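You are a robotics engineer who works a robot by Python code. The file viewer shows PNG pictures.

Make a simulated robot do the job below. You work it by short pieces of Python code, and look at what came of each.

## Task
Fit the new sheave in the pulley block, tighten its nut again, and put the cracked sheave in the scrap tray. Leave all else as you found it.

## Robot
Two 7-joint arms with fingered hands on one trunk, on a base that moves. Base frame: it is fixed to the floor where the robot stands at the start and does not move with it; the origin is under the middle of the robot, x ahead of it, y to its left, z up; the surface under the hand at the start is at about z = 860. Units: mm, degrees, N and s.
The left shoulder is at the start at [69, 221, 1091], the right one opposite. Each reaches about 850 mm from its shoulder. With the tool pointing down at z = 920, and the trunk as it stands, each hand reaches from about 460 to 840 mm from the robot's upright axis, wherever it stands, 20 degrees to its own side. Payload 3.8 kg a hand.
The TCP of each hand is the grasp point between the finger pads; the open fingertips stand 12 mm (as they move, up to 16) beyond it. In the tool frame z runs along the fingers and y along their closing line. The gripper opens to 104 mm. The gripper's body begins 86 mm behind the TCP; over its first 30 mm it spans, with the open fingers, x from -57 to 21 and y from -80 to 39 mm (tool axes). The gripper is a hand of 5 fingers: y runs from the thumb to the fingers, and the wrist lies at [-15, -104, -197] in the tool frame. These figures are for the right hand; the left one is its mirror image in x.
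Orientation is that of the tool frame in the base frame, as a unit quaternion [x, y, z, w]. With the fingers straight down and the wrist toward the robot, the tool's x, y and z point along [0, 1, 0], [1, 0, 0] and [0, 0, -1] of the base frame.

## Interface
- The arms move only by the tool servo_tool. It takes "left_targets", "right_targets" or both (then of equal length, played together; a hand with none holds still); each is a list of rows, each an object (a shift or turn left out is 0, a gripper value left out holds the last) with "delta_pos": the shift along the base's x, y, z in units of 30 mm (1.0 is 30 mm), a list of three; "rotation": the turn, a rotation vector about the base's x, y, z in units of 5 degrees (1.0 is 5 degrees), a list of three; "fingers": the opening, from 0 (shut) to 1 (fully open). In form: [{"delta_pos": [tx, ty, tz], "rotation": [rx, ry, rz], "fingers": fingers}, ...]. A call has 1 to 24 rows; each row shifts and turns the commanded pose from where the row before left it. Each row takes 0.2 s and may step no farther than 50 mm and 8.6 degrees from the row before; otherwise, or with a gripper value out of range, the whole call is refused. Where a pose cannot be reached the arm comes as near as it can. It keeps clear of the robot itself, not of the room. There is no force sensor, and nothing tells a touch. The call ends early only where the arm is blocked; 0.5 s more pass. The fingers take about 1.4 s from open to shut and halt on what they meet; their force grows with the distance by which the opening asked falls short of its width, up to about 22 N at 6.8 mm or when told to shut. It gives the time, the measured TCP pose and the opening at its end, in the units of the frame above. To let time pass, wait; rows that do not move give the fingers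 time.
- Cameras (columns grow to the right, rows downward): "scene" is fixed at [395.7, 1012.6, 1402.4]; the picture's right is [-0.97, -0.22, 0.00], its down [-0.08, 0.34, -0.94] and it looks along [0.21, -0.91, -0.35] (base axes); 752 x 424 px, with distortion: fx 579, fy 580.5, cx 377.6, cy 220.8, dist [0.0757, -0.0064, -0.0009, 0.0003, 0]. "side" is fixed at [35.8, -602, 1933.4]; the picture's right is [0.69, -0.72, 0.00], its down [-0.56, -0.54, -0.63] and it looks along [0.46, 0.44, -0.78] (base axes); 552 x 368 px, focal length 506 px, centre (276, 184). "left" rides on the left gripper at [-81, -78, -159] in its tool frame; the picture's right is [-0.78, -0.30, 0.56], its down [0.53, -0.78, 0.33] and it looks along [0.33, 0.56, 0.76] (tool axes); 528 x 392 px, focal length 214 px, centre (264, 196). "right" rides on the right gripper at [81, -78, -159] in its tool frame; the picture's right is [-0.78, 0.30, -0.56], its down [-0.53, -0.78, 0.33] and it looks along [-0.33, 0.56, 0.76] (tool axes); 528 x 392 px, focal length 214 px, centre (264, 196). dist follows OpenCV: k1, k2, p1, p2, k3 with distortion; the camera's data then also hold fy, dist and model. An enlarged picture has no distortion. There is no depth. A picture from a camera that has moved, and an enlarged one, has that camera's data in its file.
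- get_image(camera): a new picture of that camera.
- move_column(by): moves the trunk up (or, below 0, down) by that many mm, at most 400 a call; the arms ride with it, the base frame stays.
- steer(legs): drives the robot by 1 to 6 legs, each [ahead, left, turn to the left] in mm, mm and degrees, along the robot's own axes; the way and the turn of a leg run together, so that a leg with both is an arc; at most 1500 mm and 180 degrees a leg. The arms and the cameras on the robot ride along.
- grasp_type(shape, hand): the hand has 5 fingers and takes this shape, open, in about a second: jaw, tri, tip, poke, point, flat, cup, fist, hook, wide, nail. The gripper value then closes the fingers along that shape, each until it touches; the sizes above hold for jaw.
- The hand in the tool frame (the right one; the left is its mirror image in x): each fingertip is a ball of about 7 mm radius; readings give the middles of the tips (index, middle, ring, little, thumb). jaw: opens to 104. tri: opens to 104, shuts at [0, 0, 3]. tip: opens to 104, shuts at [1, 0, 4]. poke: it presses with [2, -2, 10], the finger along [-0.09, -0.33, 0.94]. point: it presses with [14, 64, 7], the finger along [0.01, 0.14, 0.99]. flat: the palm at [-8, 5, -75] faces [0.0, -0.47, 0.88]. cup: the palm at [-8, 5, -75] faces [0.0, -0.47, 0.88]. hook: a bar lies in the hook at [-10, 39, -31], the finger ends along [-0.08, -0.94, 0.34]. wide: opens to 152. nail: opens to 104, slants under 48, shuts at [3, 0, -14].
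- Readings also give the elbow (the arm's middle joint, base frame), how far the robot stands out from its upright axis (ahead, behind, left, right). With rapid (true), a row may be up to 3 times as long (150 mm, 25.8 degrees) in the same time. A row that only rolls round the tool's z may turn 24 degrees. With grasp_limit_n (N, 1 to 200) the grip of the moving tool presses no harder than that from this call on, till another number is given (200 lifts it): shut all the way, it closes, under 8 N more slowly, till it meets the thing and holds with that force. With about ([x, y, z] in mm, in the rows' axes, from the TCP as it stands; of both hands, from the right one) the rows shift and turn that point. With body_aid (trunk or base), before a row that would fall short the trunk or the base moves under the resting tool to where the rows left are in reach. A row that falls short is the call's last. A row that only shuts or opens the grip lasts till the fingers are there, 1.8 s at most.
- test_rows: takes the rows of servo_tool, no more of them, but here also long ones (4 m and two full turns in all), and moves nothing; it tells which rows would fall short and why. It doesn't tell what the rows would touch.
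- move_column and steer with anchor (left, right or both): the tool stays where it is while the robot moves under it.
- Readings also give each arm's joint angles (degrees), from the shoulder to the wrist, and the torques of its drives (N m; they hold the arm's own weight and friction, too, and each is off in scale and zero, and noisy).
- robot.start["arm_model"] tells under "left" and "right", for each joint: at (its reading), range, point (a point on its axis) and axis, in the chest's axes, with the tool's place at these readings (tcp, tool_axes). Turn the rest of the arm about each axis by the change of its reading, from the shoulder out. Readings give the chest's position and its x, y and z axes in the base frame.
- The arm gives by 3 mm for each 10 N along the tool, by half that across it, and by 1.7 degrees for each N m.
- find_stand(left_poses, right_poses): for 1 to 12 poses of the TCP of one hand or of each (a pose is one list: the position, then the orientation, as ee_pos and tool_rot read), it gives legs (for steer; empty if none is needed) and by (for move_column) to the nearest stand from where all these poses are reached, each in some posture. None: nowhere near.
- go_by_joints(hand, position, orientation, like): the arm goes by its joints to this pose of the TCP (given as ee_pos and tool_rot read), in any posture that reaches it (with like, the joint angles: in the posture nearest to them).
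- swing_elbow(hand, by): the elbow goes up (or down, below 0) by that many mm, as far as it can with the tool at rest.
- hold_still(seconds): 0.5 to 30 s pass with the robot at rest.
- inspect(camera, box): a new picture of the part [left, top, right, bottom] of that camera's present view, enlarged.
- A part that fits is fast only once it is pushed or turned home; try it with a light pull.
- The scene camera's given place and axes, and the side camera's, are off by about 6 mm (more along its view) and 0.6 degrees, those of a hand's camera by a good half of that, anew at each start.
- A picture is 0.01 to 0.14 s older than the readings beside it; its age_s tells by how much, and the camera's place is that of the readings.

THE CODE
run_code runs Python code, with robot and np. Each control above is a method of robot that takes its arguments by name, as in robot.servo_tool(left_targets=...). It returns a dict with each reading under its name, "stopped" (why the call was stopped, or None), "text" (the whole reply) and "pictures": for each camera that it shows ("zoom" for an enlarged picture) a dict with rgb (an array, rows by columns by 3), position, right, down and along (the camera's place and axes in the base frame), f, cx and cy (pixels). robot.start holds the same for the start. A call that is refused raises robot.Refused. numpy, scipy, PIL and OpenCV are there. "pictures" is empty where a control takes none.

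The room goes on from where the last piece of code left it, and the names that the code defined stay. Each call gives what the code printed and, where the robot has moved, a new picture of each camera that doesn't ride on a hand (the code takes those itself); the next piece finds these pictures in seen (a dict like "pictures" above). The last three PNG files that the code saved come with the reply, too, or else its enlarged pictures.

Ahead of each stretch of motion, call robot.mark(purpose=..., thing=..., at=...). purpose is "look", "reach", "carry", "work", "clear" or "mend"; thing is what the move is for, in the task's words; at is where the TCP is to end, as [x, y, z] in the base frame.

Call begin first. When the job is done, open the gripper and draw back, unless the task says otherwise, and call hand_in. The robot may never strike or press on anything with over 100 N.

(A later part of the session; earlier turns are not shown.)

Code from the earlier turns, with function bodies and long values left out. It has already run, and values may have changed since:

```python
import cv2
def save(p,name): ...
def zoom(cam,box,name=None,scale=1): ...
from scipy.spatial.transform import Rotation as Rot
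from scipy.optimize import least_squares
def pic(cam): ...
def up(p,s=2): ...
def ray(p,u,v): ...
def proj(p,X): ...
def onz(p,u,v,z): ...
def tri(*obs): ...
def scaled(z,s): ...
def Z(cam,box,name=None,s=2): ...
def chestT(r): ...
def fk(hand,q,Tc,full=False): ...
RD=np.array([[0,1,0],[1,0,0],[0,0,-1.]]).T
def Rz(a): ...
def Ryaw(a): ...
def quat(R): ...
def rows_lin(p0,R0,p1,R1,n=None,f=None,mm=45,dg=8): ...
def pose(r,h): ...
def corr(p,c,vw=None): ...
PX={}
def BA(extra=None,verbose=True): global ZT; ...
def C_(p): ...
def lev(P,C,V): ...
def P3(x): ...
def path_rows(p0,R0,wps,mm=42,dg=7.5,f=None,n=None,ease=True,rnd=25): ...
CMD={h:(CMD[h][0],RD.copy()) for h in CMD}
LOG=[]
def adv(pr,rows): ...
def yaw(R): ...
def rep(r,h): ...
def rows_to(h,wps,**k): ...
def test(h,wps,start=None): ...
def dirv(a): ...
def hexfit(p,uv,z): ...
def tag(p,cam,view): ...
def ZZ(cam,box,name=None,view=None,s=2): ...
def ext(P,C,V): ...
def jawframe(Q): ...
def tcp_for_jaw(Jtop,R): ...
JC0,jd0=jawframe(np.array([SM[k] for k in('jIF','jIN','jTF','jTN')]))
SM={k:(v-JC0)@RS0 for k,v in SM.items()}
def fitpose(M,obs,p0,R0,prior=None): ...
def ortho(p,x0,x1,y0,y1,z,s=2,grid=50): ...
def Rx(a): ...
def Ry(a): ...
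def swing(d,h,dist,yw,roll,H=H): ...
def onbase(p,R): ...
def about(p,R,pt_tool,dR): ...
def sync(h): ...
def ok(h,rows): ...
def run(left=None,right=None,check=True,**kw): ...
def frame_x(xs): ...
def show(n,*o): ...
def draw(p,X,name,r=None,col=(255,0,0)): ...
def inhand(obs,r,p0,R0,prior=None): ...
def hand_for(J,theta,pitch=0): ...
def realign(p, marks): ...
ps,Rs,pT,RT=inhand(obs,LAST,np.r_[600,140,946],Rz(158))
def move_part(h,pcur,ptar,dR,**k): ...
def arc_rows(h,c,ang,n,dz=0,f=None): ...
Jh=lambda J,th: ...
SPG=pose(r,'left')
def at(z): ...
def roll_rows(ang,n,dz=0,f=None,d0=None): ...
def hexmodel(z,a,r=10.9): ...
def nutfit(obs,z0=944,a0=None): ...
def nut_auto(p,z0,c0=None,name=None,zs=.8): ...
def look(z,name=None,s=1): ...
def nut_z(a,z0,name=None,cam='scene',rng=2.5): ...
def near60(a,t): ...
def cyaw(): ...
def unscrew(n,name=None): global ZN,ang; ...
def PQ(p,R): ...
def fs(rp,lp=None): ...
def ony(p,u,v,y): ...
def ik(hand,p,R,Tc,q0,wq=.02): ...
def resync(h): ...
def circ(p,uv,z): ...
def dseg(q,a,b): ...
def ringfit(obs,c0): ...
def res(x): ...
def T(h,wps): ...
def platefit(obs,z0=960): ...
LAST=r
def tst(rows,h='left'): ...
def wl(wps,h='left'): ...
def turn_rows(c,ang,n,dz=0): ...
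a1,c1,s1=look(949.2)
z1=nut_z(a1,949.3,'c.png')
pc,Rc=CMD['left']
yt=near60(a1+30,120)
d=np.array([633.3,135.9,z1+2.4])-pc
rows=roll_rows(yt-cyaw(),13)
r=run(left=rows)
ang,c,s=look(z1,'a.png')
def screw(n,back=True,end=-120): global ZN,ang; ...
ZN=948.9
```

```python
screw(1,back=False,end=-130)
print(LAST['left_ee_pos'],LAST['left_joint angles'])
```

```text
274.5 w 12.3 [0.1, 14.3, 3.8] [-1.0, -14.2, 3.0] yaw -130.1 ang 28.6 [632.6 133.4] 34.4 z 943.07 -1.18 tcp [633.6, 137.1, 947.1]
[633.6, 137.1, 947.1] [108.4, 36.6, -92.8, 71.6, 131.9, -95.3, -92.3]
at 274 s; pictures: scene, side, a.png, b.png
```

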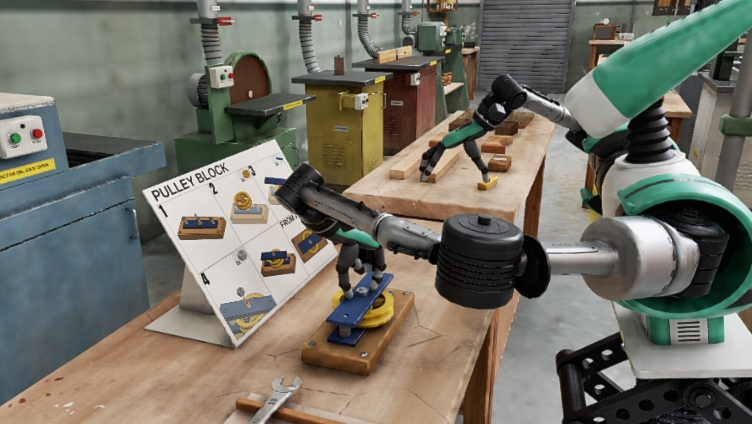

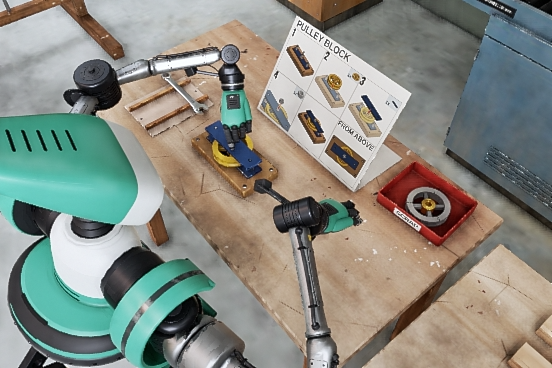

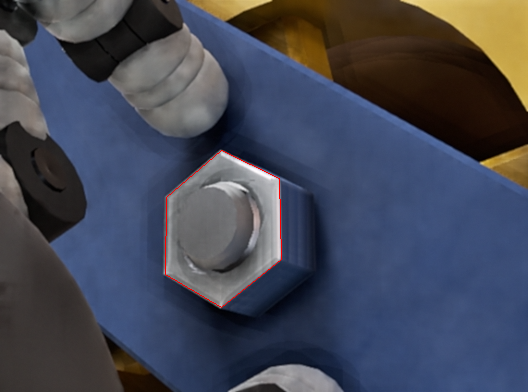

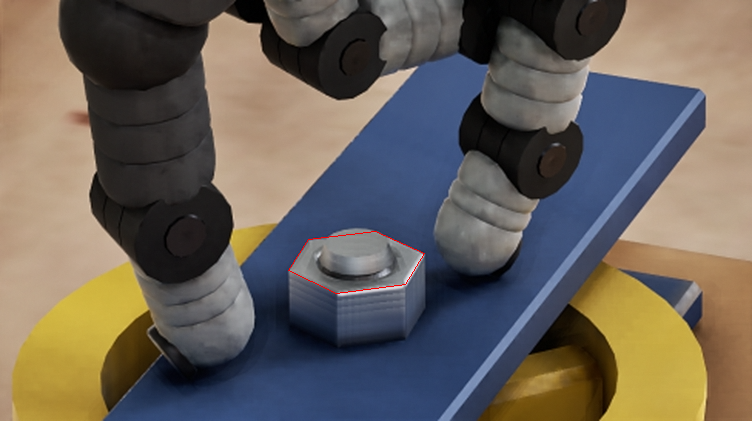

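```python
for l in LOG:
    if l['time_s']<56:
        Rm=Rot.from_quat(l['left_tool_rot']).as_matrix()
        print(l['time_s'],l.get('left_shape'),l['left_ee_pos'],l['left_width'],l['left_fingertips'][0],l['left_fingertips'][1],l['left_fingertips'][4],np.round(Rot.from_matrix(Rm@RD.T).as_euler('ZYX',degrees=True),1),l['left_joint torques'])
print(SM,pT,RT)
s60=ZZ('scene',[235,365,325,424],'a.png')
d60=ZZ('side',[150,62,220,122],'b.png')
```

```text
3.0 jaw [706.8, 437.7, 955.4] 41.6 [-6.0, 27.2, 3.8] [12.0, 28.2, 4.7] [0.1, -27.2, 3.3] [-6.5  0.1  0.2] [15.89, 0.83, 5.03, 4.16, 0.4, 1.18, -0.13]
4.1 jaw [707.2, 444.7, 884.4] 42.8 [-5.6, 29.2, 4.1] [10.4, 28.6, 4.0] [-0.5, -29.2, 3.3] [-6.5  0.   0.2] [16.09, 2.35, 5.11, 4.06, 0.51, 1.12, -0.17]
5.7 jaw [707.1, 444.8, 884.3] 11.6 [-5.4, 13.1, 4.2] [11.0, 12.0, 4.1] [-1.6, -16.9, 3.7] [-6.5  0.   0.2] [15.8, 2.02, 5.2, 3.74, 0.55, 1.11, -0.15]
9.0 jaw [502.1, 180.4, 949.5] 1.1 [-5.1, 11.9, 4.8] [9.8, -1.2, 0.3] [-11.2, 0.9, 0.0] [67.3 -0.3  0.1] [13.79, -2.13, 7.62, -1.48, -0.45, 0.27, -0.27]
10.8 jaw [498.2, 192.2, 965.1] 0.3 [-3.2, 10.8, 4.8] [9.8, -3.3, -0.5] [-1.3, 3.1, -1.3] [67.3 -0.2  0.2] [13.52, -1.99, 6.96, -2.33, -0.34, -0.02, -0.27]
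13.2 jaw [472.6, 229.5, 932.5] 0.3 [-1.2, 10.8, 5.3] [10.7, -3.4, -0.6] [-0.4, 5.0, -1.2] [ 52.  -29.8  -0. ] [11.37, -2.43, 4.56, -2.19, -0.29, -0.59, -0.15]
15.4 jaw [441.6, 231.4, 895.6] 0.3 [-1.2, 10.8, 5.3] [10.7, -3.4, -0.6] [-0.4, 5.0, -1.2] [ 48.6 -34.8   6.5] [11.71, -1.12, 4.22, -0.72, -0.06, -0.98, -0.21]
17.1 jaw [466.2, 287.2, 898.9] 0.3 [-1.2, 10.8, 5.3] [10.7, -3.4, -0.6] [-0.4, 5.0, -1.2] [ 37.4 -35.    0.3] [9.59, -4.5, 5.1, 0.42, -0.62, -0.64, -0.13]
20.3 jaw [593.6, 390.6, 897.5] 0.3 [-1.2, 10.8, 5.3] [10.7, -3.4, -0.6] [-0.4, 5.0, -1.2] [  3.3 -22.2  -0.3] [8.77, -7.29, 8.81, 0.49, -0.28, 0.87, -0.11]
24.3 jaw [588.3, 391.6, 890.1] 45.2 [-5.5, 30.0, 4.1] [10.9, 29.9, 4.5] [0.2, -30.9, 3.9] [  2.3 -10.1  -0.3] [9.81, -6.76, 8.34, -0.24, -0.03, 1.0, -0.18]
25.6 jaw [590.0, 337.4, 888.8] 45.4 [-5.5, 30.0, 4.1] [10.9, 29.9, 4.5] [0.2, -30.9, 3.9] [ 4.4  0.3 -4.6] [10.89, -5.53, 8.21, -1.04, -0.09, 1.0, -0.16]
28.5 tri [590.1, 337.9, 888.9] 28.0 [-9.7, 20.2, 3.5] [8.9, 20.9, 3.2] [-0.4, -21.2, 3.3] [ 4.4  0.2 -4.5] [11.81, -5.79, 8.27, -1.19, 0.02, 0.93, -0.17]
29.1 tri [589.2, 335.4, 890.2] 28.2 [-9.2, 20.5, 4.1] [9.1, 21.6, 3.3] [0.8, -22.5, 3.5] [ 4.4  0.  -4.5] [11.37, -6.0, 8.21, -0.88, 0.05, 0.92, -0.16]
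30.6 tri [589.3, 335.3, 890.1] 14.7 [-9.2, 13.1, 5.1] [8.0, 14.3, 3.5] [-0.3, -17.4, 3.1] [ 4.4  0.  -4.5] [11.42, -5.68, 8.14, -0.89, 0.03, 0.91, -0.2]
31.7 tri [590.6, 336.4, 904.0] 14.1 [-9.2, 14.2, 3.7] [8.0, 14.3, 3.5] [-0.3, -17.4, 3.1] [ 4.4  0.1 -4.6] [12.33, -5.9, 8.87, -1.39, 0.0, 1.07, -0.18]
33.8 tri [528.6, 283.5, 963.7] 13.8 [-9.2, 12.7, 4.9] [8.0, 14.3, 3.5] [-1.3, -17.4, 3.4] [34.3 -1.4 -2.7] [10.89, -5.67, 7.82, -2.24, -0.52, 0.45, -0.23]
35.8 tri [510.5, 174.6, 944.6] 13.8 [-9.2, 12.7, 4.9] [8.0, 14.3, 3.5] [-1.3, -17.4, 3.4] [70.6 -1.4 -2.8] [13.4, -1.31, 6.96, -2.43, -0.47, -0.23, -0.19]
36.9 tri [519.8, 172.6, 942.0] 13.8 [-9.2, 12.7, 4.9] [8.0, 14.3, 3.5] [-1.3, -17.4, 3.4] [69.4 -1.5 -2.6] [14.16, -1.56, 6.83, -2.4, -0.44, -0.3, -0.13]
38.5 tri [541.2, 169.1, 941.1] 15.2 [-8.2, 14.1, 4.2] [8.7, 15.3, 4.2] [-0.1, -16.2, 2.6] [69.5 -1.4 -2.5] [14.61, -2.09, 7.33, -2.87, -0.76, 0.06, -0.13]
39.7 tri [539.2, 157.6, 940.9] 16.1 [-8.2, 14.1, 4.2] [8.7, 15.3, 4.2] [-0.7, -15.8, 2.1] [77.6 -1.6 -2.7] [16.48, -0.89, 7.62, -2.9, -0.91, 0.16, -0.02]
42.4 tri [550.1, 85.9, 940.6] 16.0 [-9.2, 12.9, 4.2] [9.0, 13.8, 4.2] [-0.7, -15.8, 2.1] [121.5  -1.5  -2.6] [17.32, 1.12, 4.32, -4.38, -0.58, -0.49, -0.03]
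47.8 tri [703.4, 436.4, 907.8] 15.7 [-9.2, 12.9, 4.2] [9.0, 13.8, 4.2] [0.5, -16.2, 3.4] [-5.5 -1.2 -3.1] [16.5, -2.78, 7.07, -1.37, 0.51, 1.25, -0.16]
50.3 tri [704.0, 436.0, 886.4] 37.8 [-7.5, 25.7, 4.0] [8.9, 25.7, 3.5] [-0.4, -27.0, 2.9] [-5.5 -1.2 -3.1] [15.89, -2.92, 6.14, -1.38, 0.48, 1.06, -0.14]
51.9 tri [675.2, 329.5, 984.7] 37.8 [-7.5, 25.7, 4.0] [8.9, 25.7, 3.5] [-0.4, -27.0, 2.9] [-24.9  -0.2  -0.1] [15.07, -3.95, 7.57, -1.82, 0.61, 1.11, -0.24]
55.8 tip [632.8, 135.4, 963.4] 35.9 [-1.6, 22.6, 4.2] [9.3, -3.9, -48.2] [-0.5, -24.8, 2.9] [-105.9   -0.1    0. ] [18.55, -1.11, 4.68, -0.24, 1.03, 0.48, -0.16]
{'jIF': array([ 7.949, -8.093,  0.   ]), 'jIN': array([ 2.684, 10.909,  0.   ]), 'jTF': array([-12.153, -13.859,   0.   ]), 'jTN': array([-17.586,   5.983,   0.   ]), 'nine': array([42.204,  1.234, -0.5  ]), 'ringT': array([202.881,   0.   ,   2.   ]), 'ringB': array([202.881,   0.   ,  -9.   ]), 'G': array([135.37 ,   3.205,  -0.5  ]), 'C': array([110.782,   3.183,  -0.5  ]), 'O': array([104.111,   3.328,  -0.5  ])} [-95.408  -0.714   4.09 ] [[ 0.999  0.014 -0.049]
 [ 0.015 -1.     0.019]
 [-0.048 -0.02  -0.999]]
at 274 s; pictures: a.png, b.png
```

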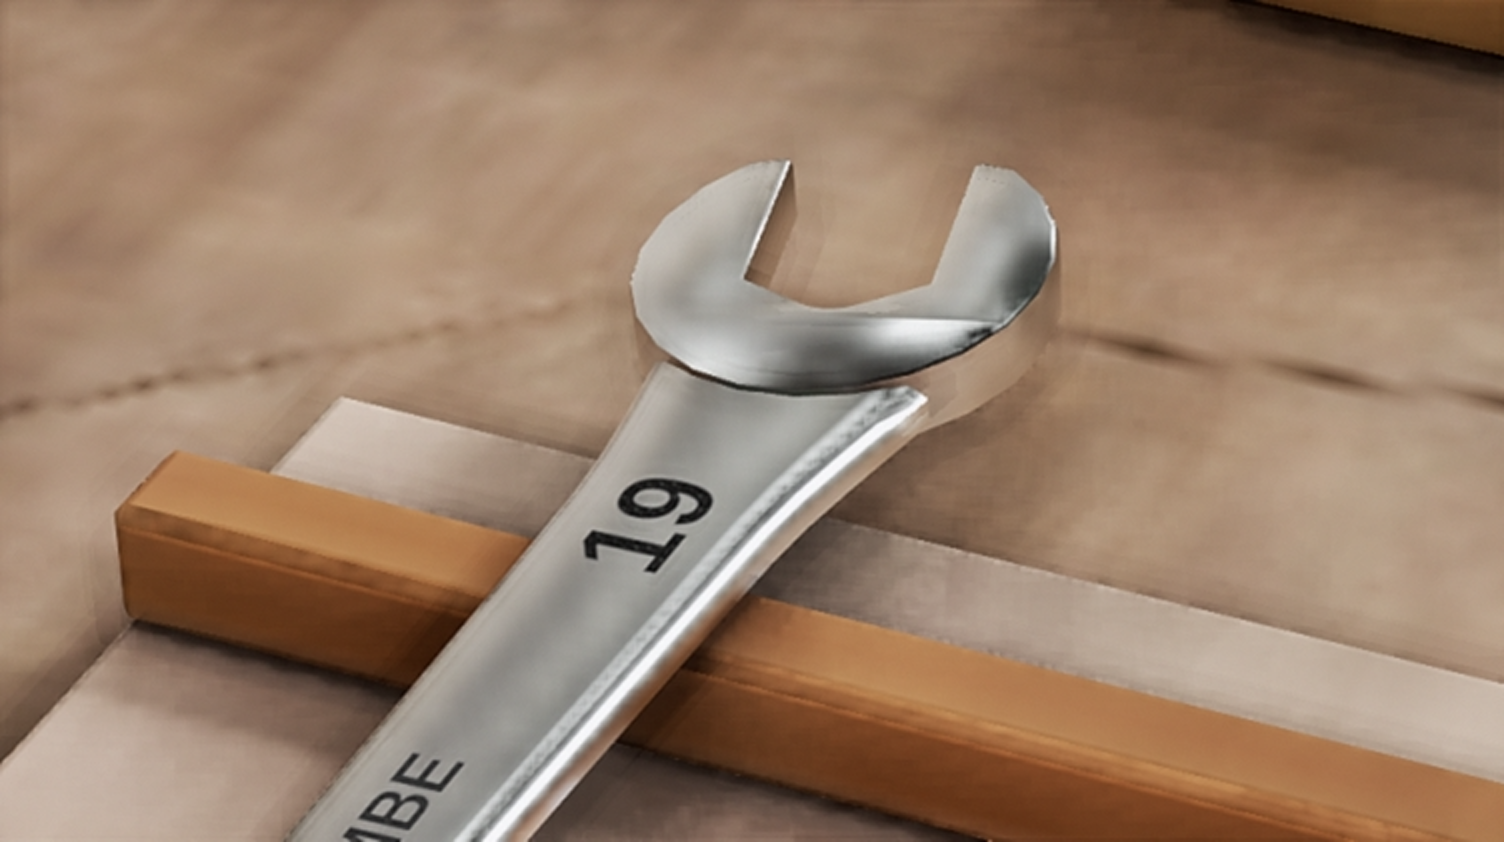

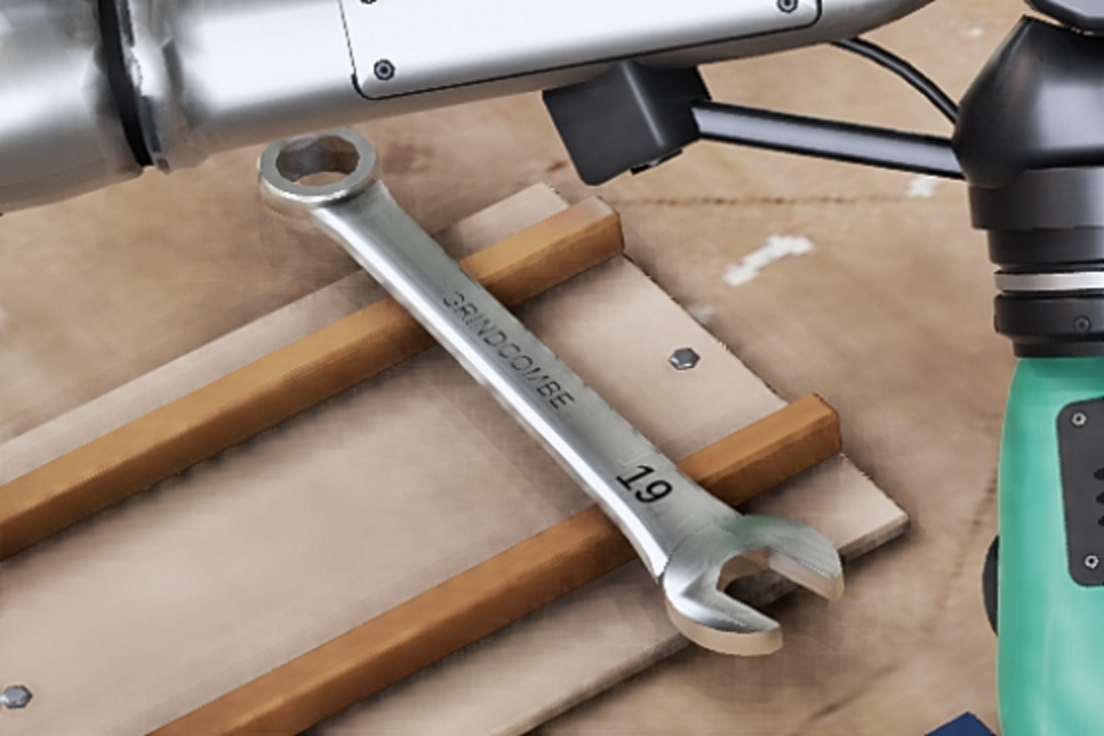

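```python
sc=C_(s60);sd=C_(d60)
obs=[(sc,'jIF',745,279),(sc,'jIN',933,285),(sc,'jTF',790,161),(sc,'jTN',977,165),(sd,'ringT',317,160),(sd,'jIF',764,547),(sd,'jIN',719,590),(sd,'jTN',778,627),(sd,'jTF',836,579)]
ps,Rs,e=fitpose(SM,obs,JC0,Rz(83.6),prior=lambda p,R:[R[2,1]*3000,R[2,0]*1000])
print(ps,Rot.from_matrix(Rs).as_euler('ZYX',degrees=True),np.round(e))
print('ring',ps+Rs@SM['ringT'])
# handle edges
for u,v in[(520,318),(560,362),(600,406)]:print('far',(onz(sd,u,v,884)-ps)@Rs)
for u,v in[(455,358),(497,402),(540,450)]:print('near',(onz(sd,u,v,880.5)-ps)@Rs)
print('old in-hand grasp',hand_for(ps,Rot.from_matrix(Rs).as_euler('ZYX',degrees=True)[0])[0],SPG[0])
```

```text
[694.635 339.925 885.811] [83.437  0.018  0.005] [-2. -0. -0.  3. -2. -4.  5.  1. -1. -0.  4. -1. -3.  2.  2. -0. -2.  0.  0. -0.]
ring [717.824 541.478 887.746]
far [120.365  -8.66   -1.772]
far [99.699 -7.203 -1.779]
far [79.307 -5.765 -1.785]
near [121.754  10.615  -5.273]
near [100.836  11.54   -5.28 ]
near [78.782 13.078 -5.287]
old in-hand grasp [704.848 434.875 885.263] [704.  436.  886.4]
at 274 s; pictures: none, as the robot has not moved
```

```python
JS,THS=ps.copy(),83.44
pc,Rc=CMD['left']
Rg=Ryaw(-6.5)
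robot.mark(purpose='reach',thing='spanner',at=[704.5,435.4,885.6])
rows=rows_to('left',[(pc+[0,0,42],Ryaw(-120)),((698,400,975),Ryaw(-22)),((704.6,435.4,925),Rg)],mm=42,dg=8.0,rnd=35)
print(len(rows))
r=run(left=rows)
r=robot.grasp_type(shape='tri',hand='left');LAST=r
print(r['left_ee_pos'],r['left_fingertips'])
l49=ZZ('left',[200,130,400,290],'a.png')
lf=C_(l49)
print({k:np.round(proj(lf,JS+Rz(THS)@v)[0]).tolist() for k,v in SM.items()})
```

```text
17
t=278.4 left pos [705.  435.9 922.8] yaw -6.5 err [ 0.4  0.5 -2.2] [ 0.076 -0.085  0.014] w 42.3 stop None
   q [116.5, 75.7, -103.8, 87.4, 90.0, -54.0, 5.8] tq [11.48, -3.65, 8.24, 0.11, 0.18, 1.16, -0.16] chest [137.9, 0.4, 1102.4]
[705.3, 435.6, 923.3] [[-7.7, 56.6, 2.7], [8.6, 52.9, 5.2], [24.3, -7.6, -55.5], [35.9, -8.7, -61.4], [0.4, -58.1, 2.0]]
{'jIF': [840.0, 293.0], 'jIN': [930.0, 360.0], 'jTF': [926.0, 207.0], 'jTN': [1028.0, 273.0], 'nine': [700.0, 430.0], 'ringT': [105.0, 758.0], 'ringB': [138.0, 758.0], 'G': [329.0, 650.0], 'C': [418.0, 600.0], 'O': [443.0, 587.0]}
at 279 s; pictures: scene, side, a.png
```

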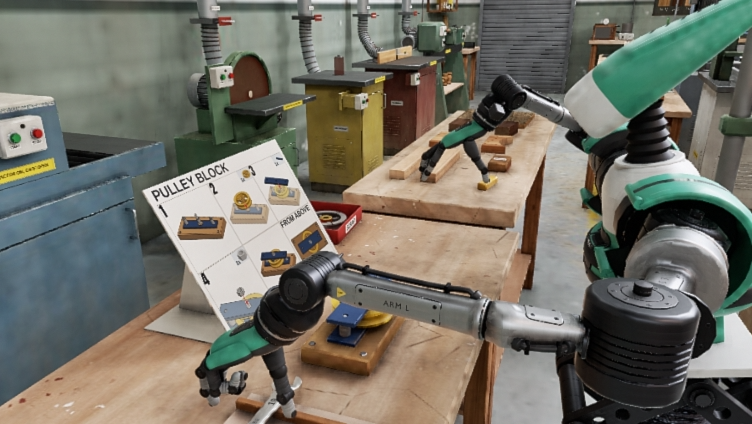

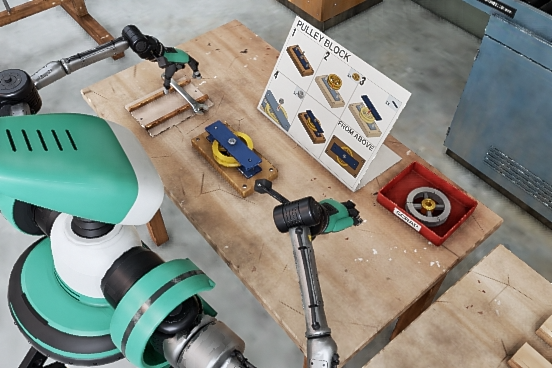

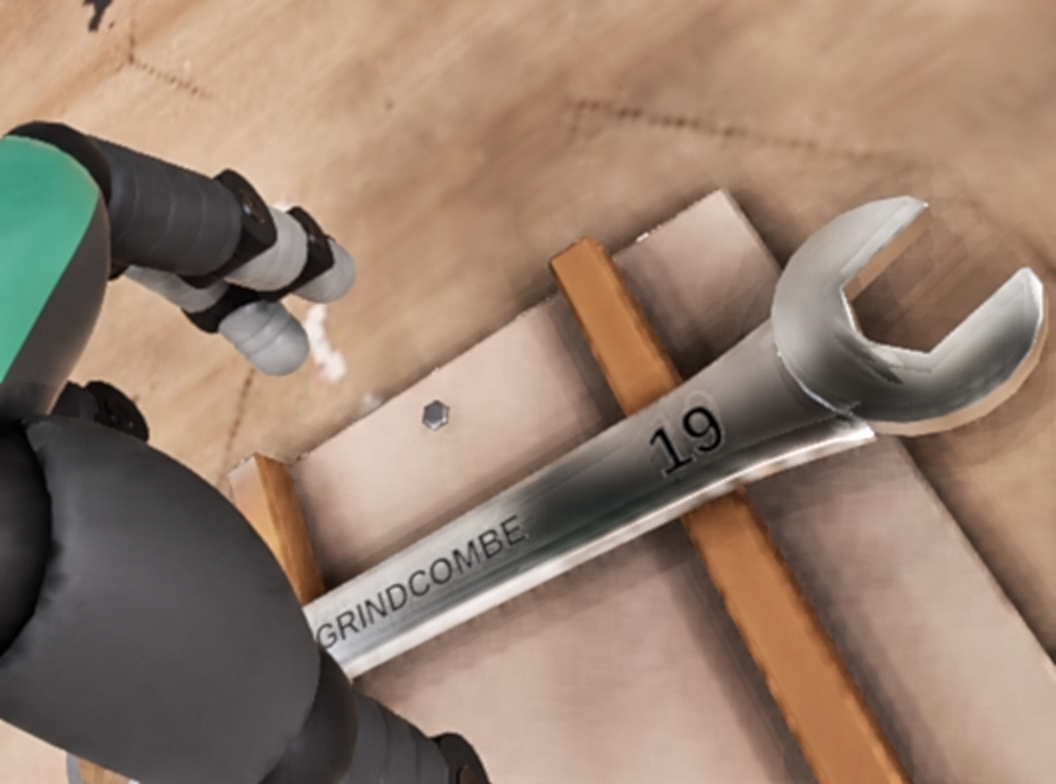

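```python
for n,u,v in[('G',327,638),('C',417,588),('O',443,575),('E',512,532),('19',686,440)]:
    X=onz(lf,u,v,885.3);print(n,X,(X-JS)@Rz(THS))
for n,u,v,z in[('far',450,527,884),('far',550,467,884),('near',450,625,880.5),('near',550,577,880.5)]:
    X=onz(lf,u,v,z);print(n,X,(X-JS)@Rz(THS))
print(tri((lf,845,290),(sc,745,279)),tri((lf,929,352),(sc,933,285)),tri((lf,703,427),(sc,680,500)))
print(onz(lf,435,412,866.2),PX['rbolt'])
```

```text
G [709.53  474.011 885.3  ] [134.909   0.52   -0.511]
C [706.433 449.247 885.3  ] [109.954   0.768  -0.511]
O [705.322 442.582 885.3  ] [103.206   1.111  -0.511]
E [703.966 424.694 885.3  ] [85.279  0.414 -0.511]
19 [698.183 385.301 885.3  ] [45.484  1.659 -0.511]
far [713.724 436.633 884.   ] [98.255 -7.916 -1.811]
far [711.037 411.02  884.   ] [72.503 -8.173 -1.811]
near [697.496 448.272 880.5  ] [107.964   9.536  -5.311]
near [693.493 423.942 880.5  ] [83.336 10.733 -5.311]
(array([703.787, 345.844, 884.994]), [0.0, 0.0]) (array([684.946, 342.896, 885.464]), [0.5, 0.5]) (array([697.13 , 381.099, 885.527]), [1.0, 1.0])
[749.107 432.598 866.2  ] [748.042 434.07  866.172]
at 279 s; pictures: none, as the robot has not moved
```

```python
rows=rows_to('left',[((705.0,435.4,886.2),Rg)],n=6,f=0.33)
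r=run(left=rows,grasp_limit_n=10)
print(r['left_fingertips'])
l50=ZZ('left',[225,170,345,280],'a.png')
s61=ZZ('scene',[225,375,305,424],'b.png')
d61=ZZ('side',[160,72,205,112],'c.png')
```

```text
t=283.0 left pos [706.6 436.7 884.8] yaw -6.6 err [ 1.6  1.3 -1.4] [ 0.162 -0.009 -0.071] w 33.9 stop None
   q [112.0, 75.5, -104.7, 87.2, 88.9, -48.6, 6.1] tq [11.4, -2.9, 8.26, -0.11, 0.3, 1.09, -0.17] chest [138.4, -0.0, 1102.4]
[[-8.7, 23.7, 4.1], [8.7, 24.1, 3.7], [24.7, -6.5, -54.7], [35.9, -8.7, -61.4], [-0.6, -26.0, 2.6]]
at 283 s; pictures: scene, side, a.png, b.png, c.png
```

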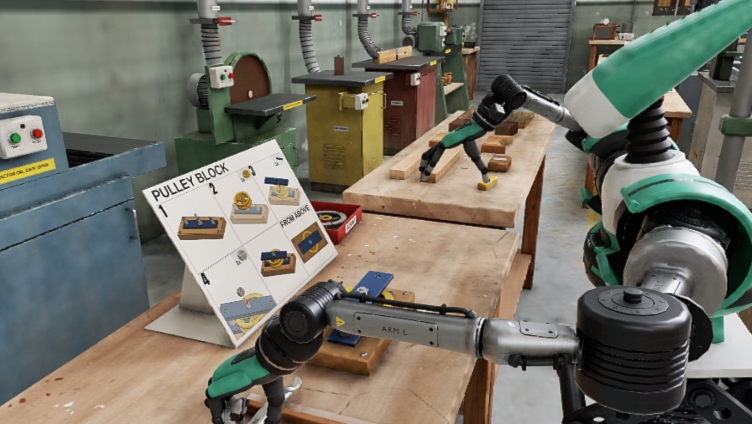

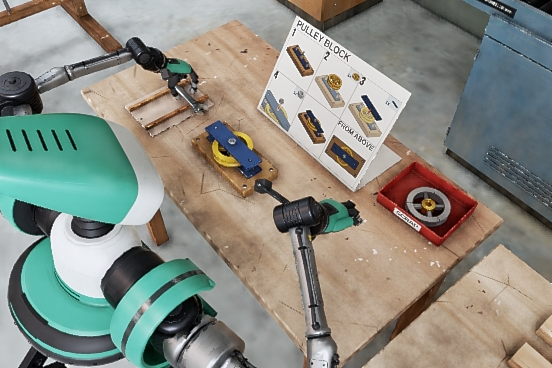

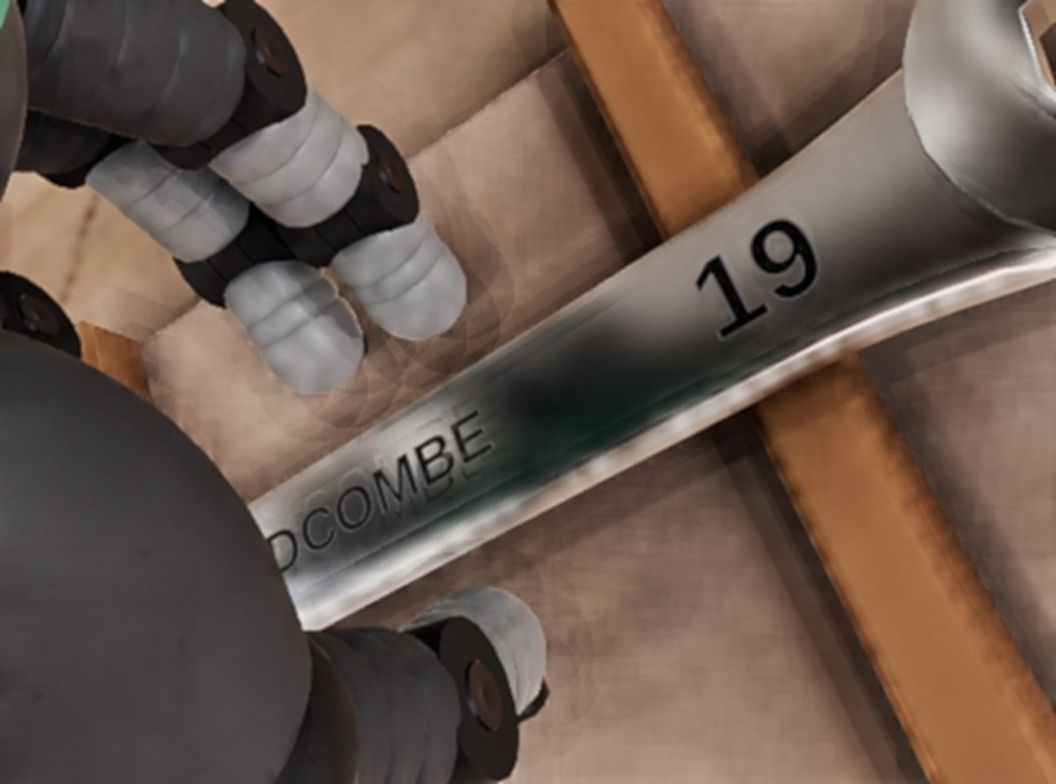

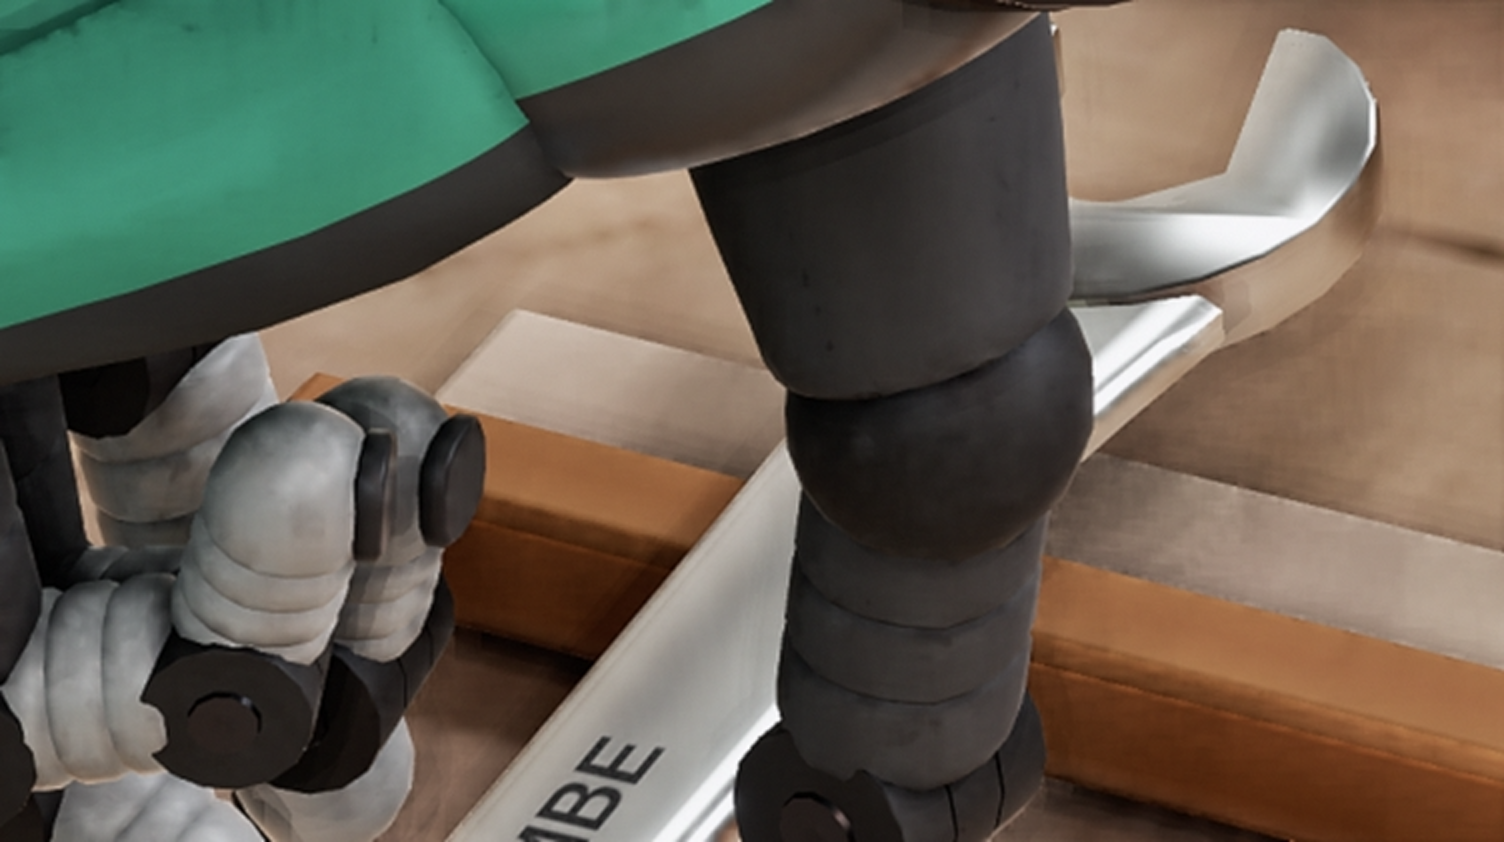

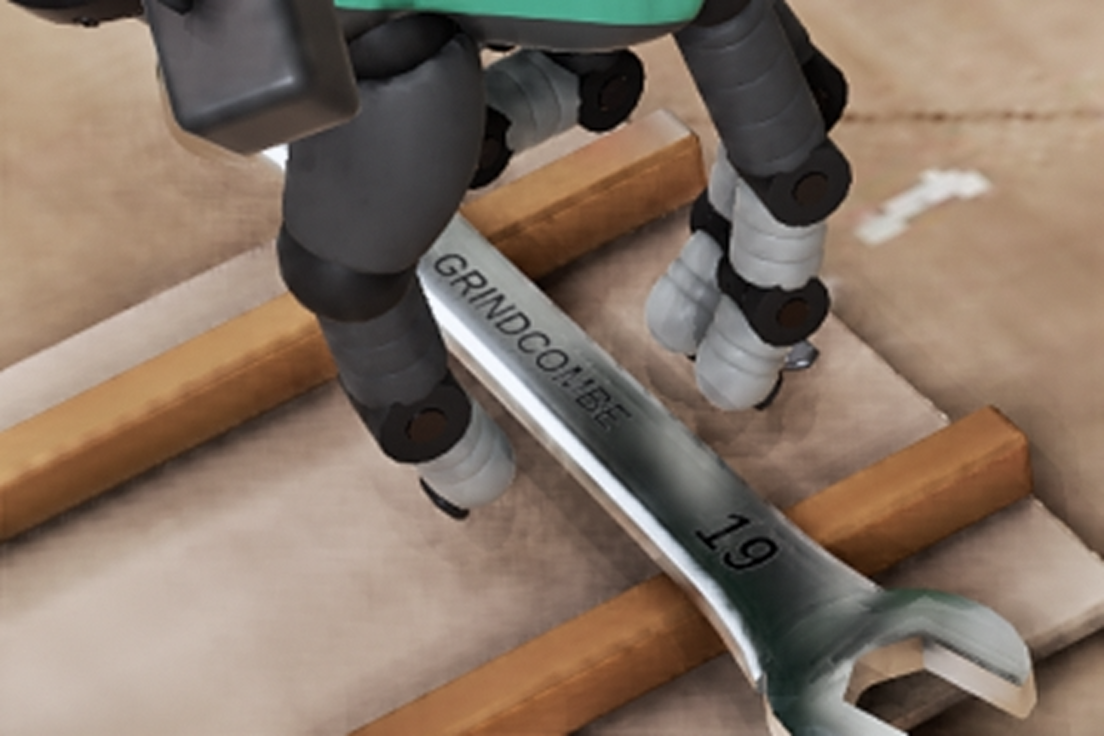

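```python
l51=ZZ('left',[225,130,405,280],'a.png')
lf=C_(l51)
print({k:np.round(proj(lf,JS+Rz(THS)@v)[0]).tolist() for k,v in SM.items()})
pm,Rm=pose(LAST,'left');sd1=C_(d61)
tips=pm+P3(LAST['left_fingertips'])@Rm.T
print(tips,proj(sd1,tips))
```

```text
{'jIF': [735.0, 223.0], 'jIN': [847.0, 302.0], 'jTF': [844.0, 112.0], 'jTN': [973.0, 188.0], 'nine': [561.0, 399.0], 'ringT': [-144.0, 810.0], 'ringB': [-99.0, 811.0], 'G': [115.0, 679.0], 'C': [219.0, 617.0], 'O': [250.0, 600.0]}
[[729.149 425.357 880.672]
 [731.538 442.595 881.121]
 [702.96  461.827 939.571]
 [702.055 473.186 946.303]
 [680.703 439.087 882.203]] [[734.534 363.33 ]
 [678.987 307.846]
 [421.814  63.415]
 [367.196   2.733]
 [458.027 458.14 ]]
at 283 s; pictures: a.png
```

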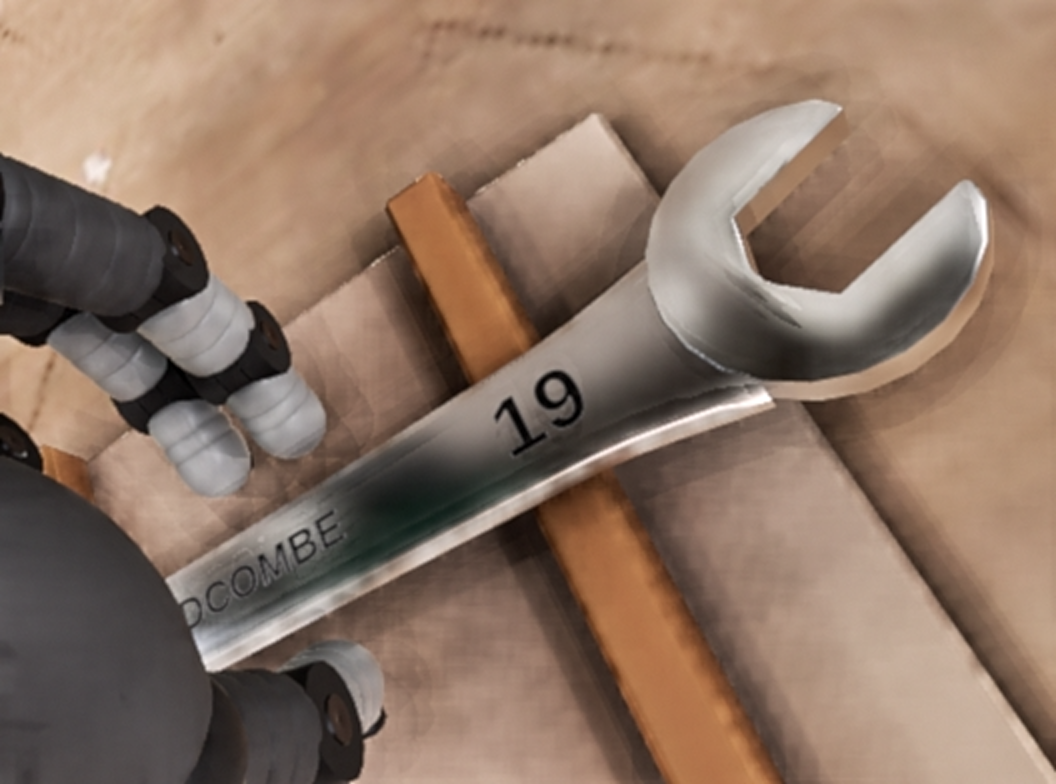

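```python
l0=C_(l50);l9=C_(l49)
print('O',tri((l0,352,508),(sd1,555,364)),tri((l9,443,575),(sd1,555,364)))
print('C',tri((l0,318,529),(sd1,531,340)),tri((l9,417,588),(sd1,531,340)))
print('E',tri((l0,472,435),(sd1,615,420)))
print('9',tri((l0,786,248),(sd1,755,553)))
print('index',tri((l0,416,288),(sd1,737,368)),'mid',tri((l0,313,343),(sd1,686,315)),'thumb',tri((l0,489,644),(sd1,472,462)))
print('jIF',tri((lf,733,219),(sd1,921,640)),'jIN',tri((lf,840,293),(sd1,846,702)))
print(LOG[-1]['left_ee_pos'])
```

```text
O (array([707.11 , 444.642, 883.376]), [0.7, 0.7]) (array([705.246, 442.624, 885.245]), [0.1, 0.1])
C (array([705.385, 447.921, 887.716]), [0.6, 0.6]) (array([705.467, 448.598, 886.894]), [0.3, 0.3])
E (array([704.123, 425.013, 884.855]), [0.7, 0.7])
9 (array([697.854, 381.274, 886.653]), [0.7, 0.7])
index (array([728.759, 423.885, 881.129]), [0.3, 0.3]) mid (array([732.061, 440.847, 881.034]), [0.7, 0.7]) thumb (array([682.574, 436.4  , 882.259]), [0.9, 0.9])
jIF (array([703.762, 346.816, 885.361]), [0.7, 0.7]) jIN (array([685.047, 343.78 , 885.992]), [0.6, 0.6])
[706.6, 436.7, 884.8]
at 283 s; pictures: none, as the robot has not moved
```

```python
r=run(left=[{'delta_pos':[-0.6/30,-0.3/30,1.2/30]}])
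```

```text
t=283.7 left pos [704.2 434.  885.7] yaw -6.6 err [-0.2 -1.1 -1.7] [ 0.153 -0.171 -0.071] w 32.8 stop None
   q [112.2, 75.8, -104.6, 87.6, 88.8, -48.9, 6.3] tq [11.46, -3.19, 8.29, 0.06, 0.28, 1.05, -0.23] chest [138.4, -0.0, 1102.4]
at 284 s; pictures: scene, side
```

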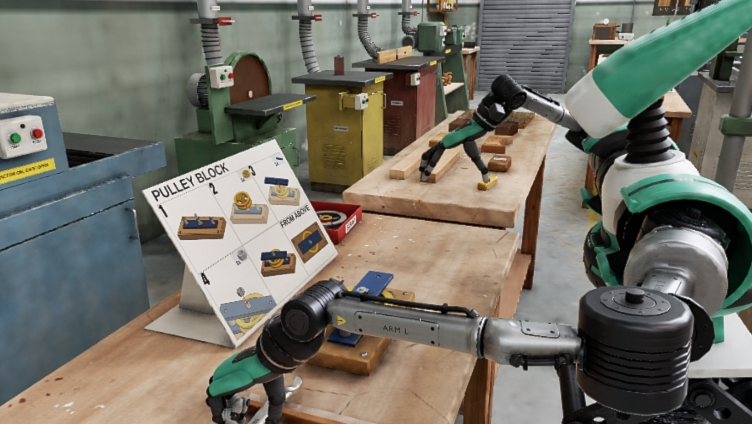

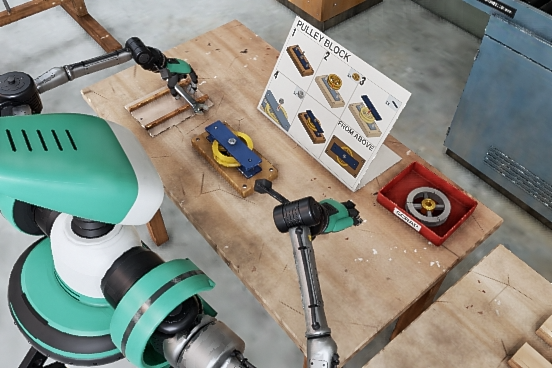

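```python
l52=ZZ('left',[225,170,345,280],'a.png')
d62=ZZ('side',[160,72,205,112],'c.png')
def shift(a,b,box):
    x0,y0,x1,y1=box;A=cv2.cvtColor(a['rgb'],cv2.COLOR_RGB2GRAY).astype(np.float32);B=cv2.cvtColor(b['rgb'],cv2.COLOR_RGB2GRAY).astype(np.float32)
    m=cv2.matchTemplate(B[y0-25:y1+25,x0-25:x1+25],A[y0:y1,x0:x1],cv2.TM_CCOEFF_NORMED);j,i=np.unravel_index(m.argmax(),m.shape)
    def sub(a,b,c):return .5*(a-c)/(a-2*b+c)
    return np.array([i-25+sub(*m[j,i-1:i+2]),j-25+sub(*m[j-1:j+2,i])])
s1=shift(d61,d62,(690,150,860,410));s2=shift(l50,l52,(690,210,830,340));print(s1,s2)
def rs(x):
    X=P3([729,424,881]);Y=P3([697.9,383,885.4]);q=dict(l0);q['position']=l0['position']+x
    return np.r_[(proj(sd1,X+x)[0]-proj(sd1,X)[0]-s1),(proj(q,Y)[0]-proj(l0,Y)[0]-s2)]
print(least_squares(rs,np.zeros(3)).x)
```

```text
[-5.77  -1.553] [-2.349 -0.677]
[-1.055 -0.328  1.428]
at 284 s; pictures: a.png, c.png
```

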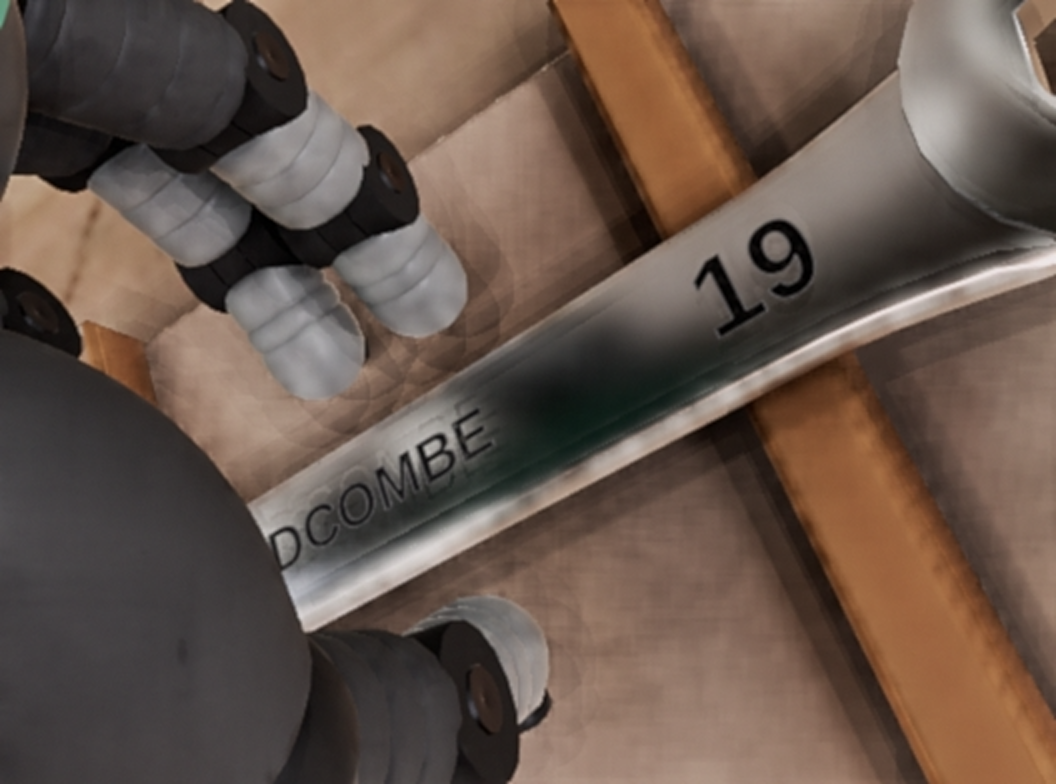

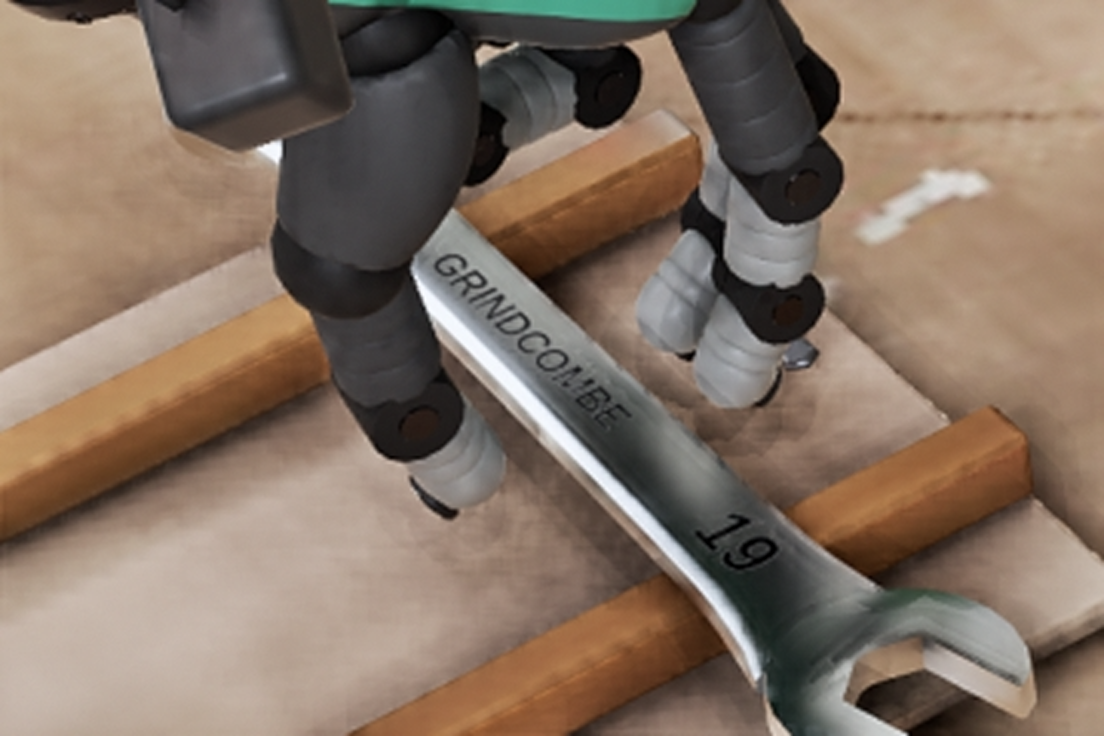

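```python
r=run(left=[{'fingers':0}],grasp_limit_n=10)
print(r['left_fingertips'])
l53=ZZ('left',[225,130,405,280],'b.png')
robot.mark(purpose='carry',thing='spanner',at=[538,112,941])
r=run(left=[{'delta_pos':[0,0,4/30]},{'delta_pos':[0,0,6/30]},{'delta_pos':[0,0,4/30]}])
print(r['left_fingertips'])
l54=ZZ('left',[225,130,405,280],'a.png')
d63=ZZ('side',[150,62,220,122],'c.png')
```

```text
t=285.2 left pos [706.2 435.4 885.6] yaw -6.6 err [ 1.8  0.3 -1.8] [ 0.153 -0.171 -0.071] w 13.9 stop None
   q [112.1, 75.7, -104.6, 87.5, 88.8, -48.8, 6.3] tq [11.46, -3.16, 8.42, -0.55, 0.32, 1.18, -0.17] chest [138.5, 0.1, 1102.4]
[[-9.2, 11.2, 4.2], [9.2, 13.4, 4.3], [24.8, -6.2, -59.8], [36.0, -7.4, -66.8], [-0.3, -17.2, 3.4]]
t=286.2 left pos [705.6 435.7 899.3] yaw -6.6 err [ 1.2  0.6 -2.1] [ 0.162 -0.009 -0.071] w 14.0 stop None
   q [113.0, 75.7, -103.4, 87.4, 89.1, -50.9, 5.9] tq [12.32, -3.09, 9.01, -0.77, 0.38, 1.16, -0.21] chest [138.6, 0.1, 1102.4]
[[-9.2, 11.2, 4.2], [9.2, 13.4, 4.3], [24.5, -4.8, -65.6], [37.6, -5.5, -70.9], [-0.3, -17.2, 3.4]]
at 286 s; pictures: scene, side, b.png, a.png, c.png
```

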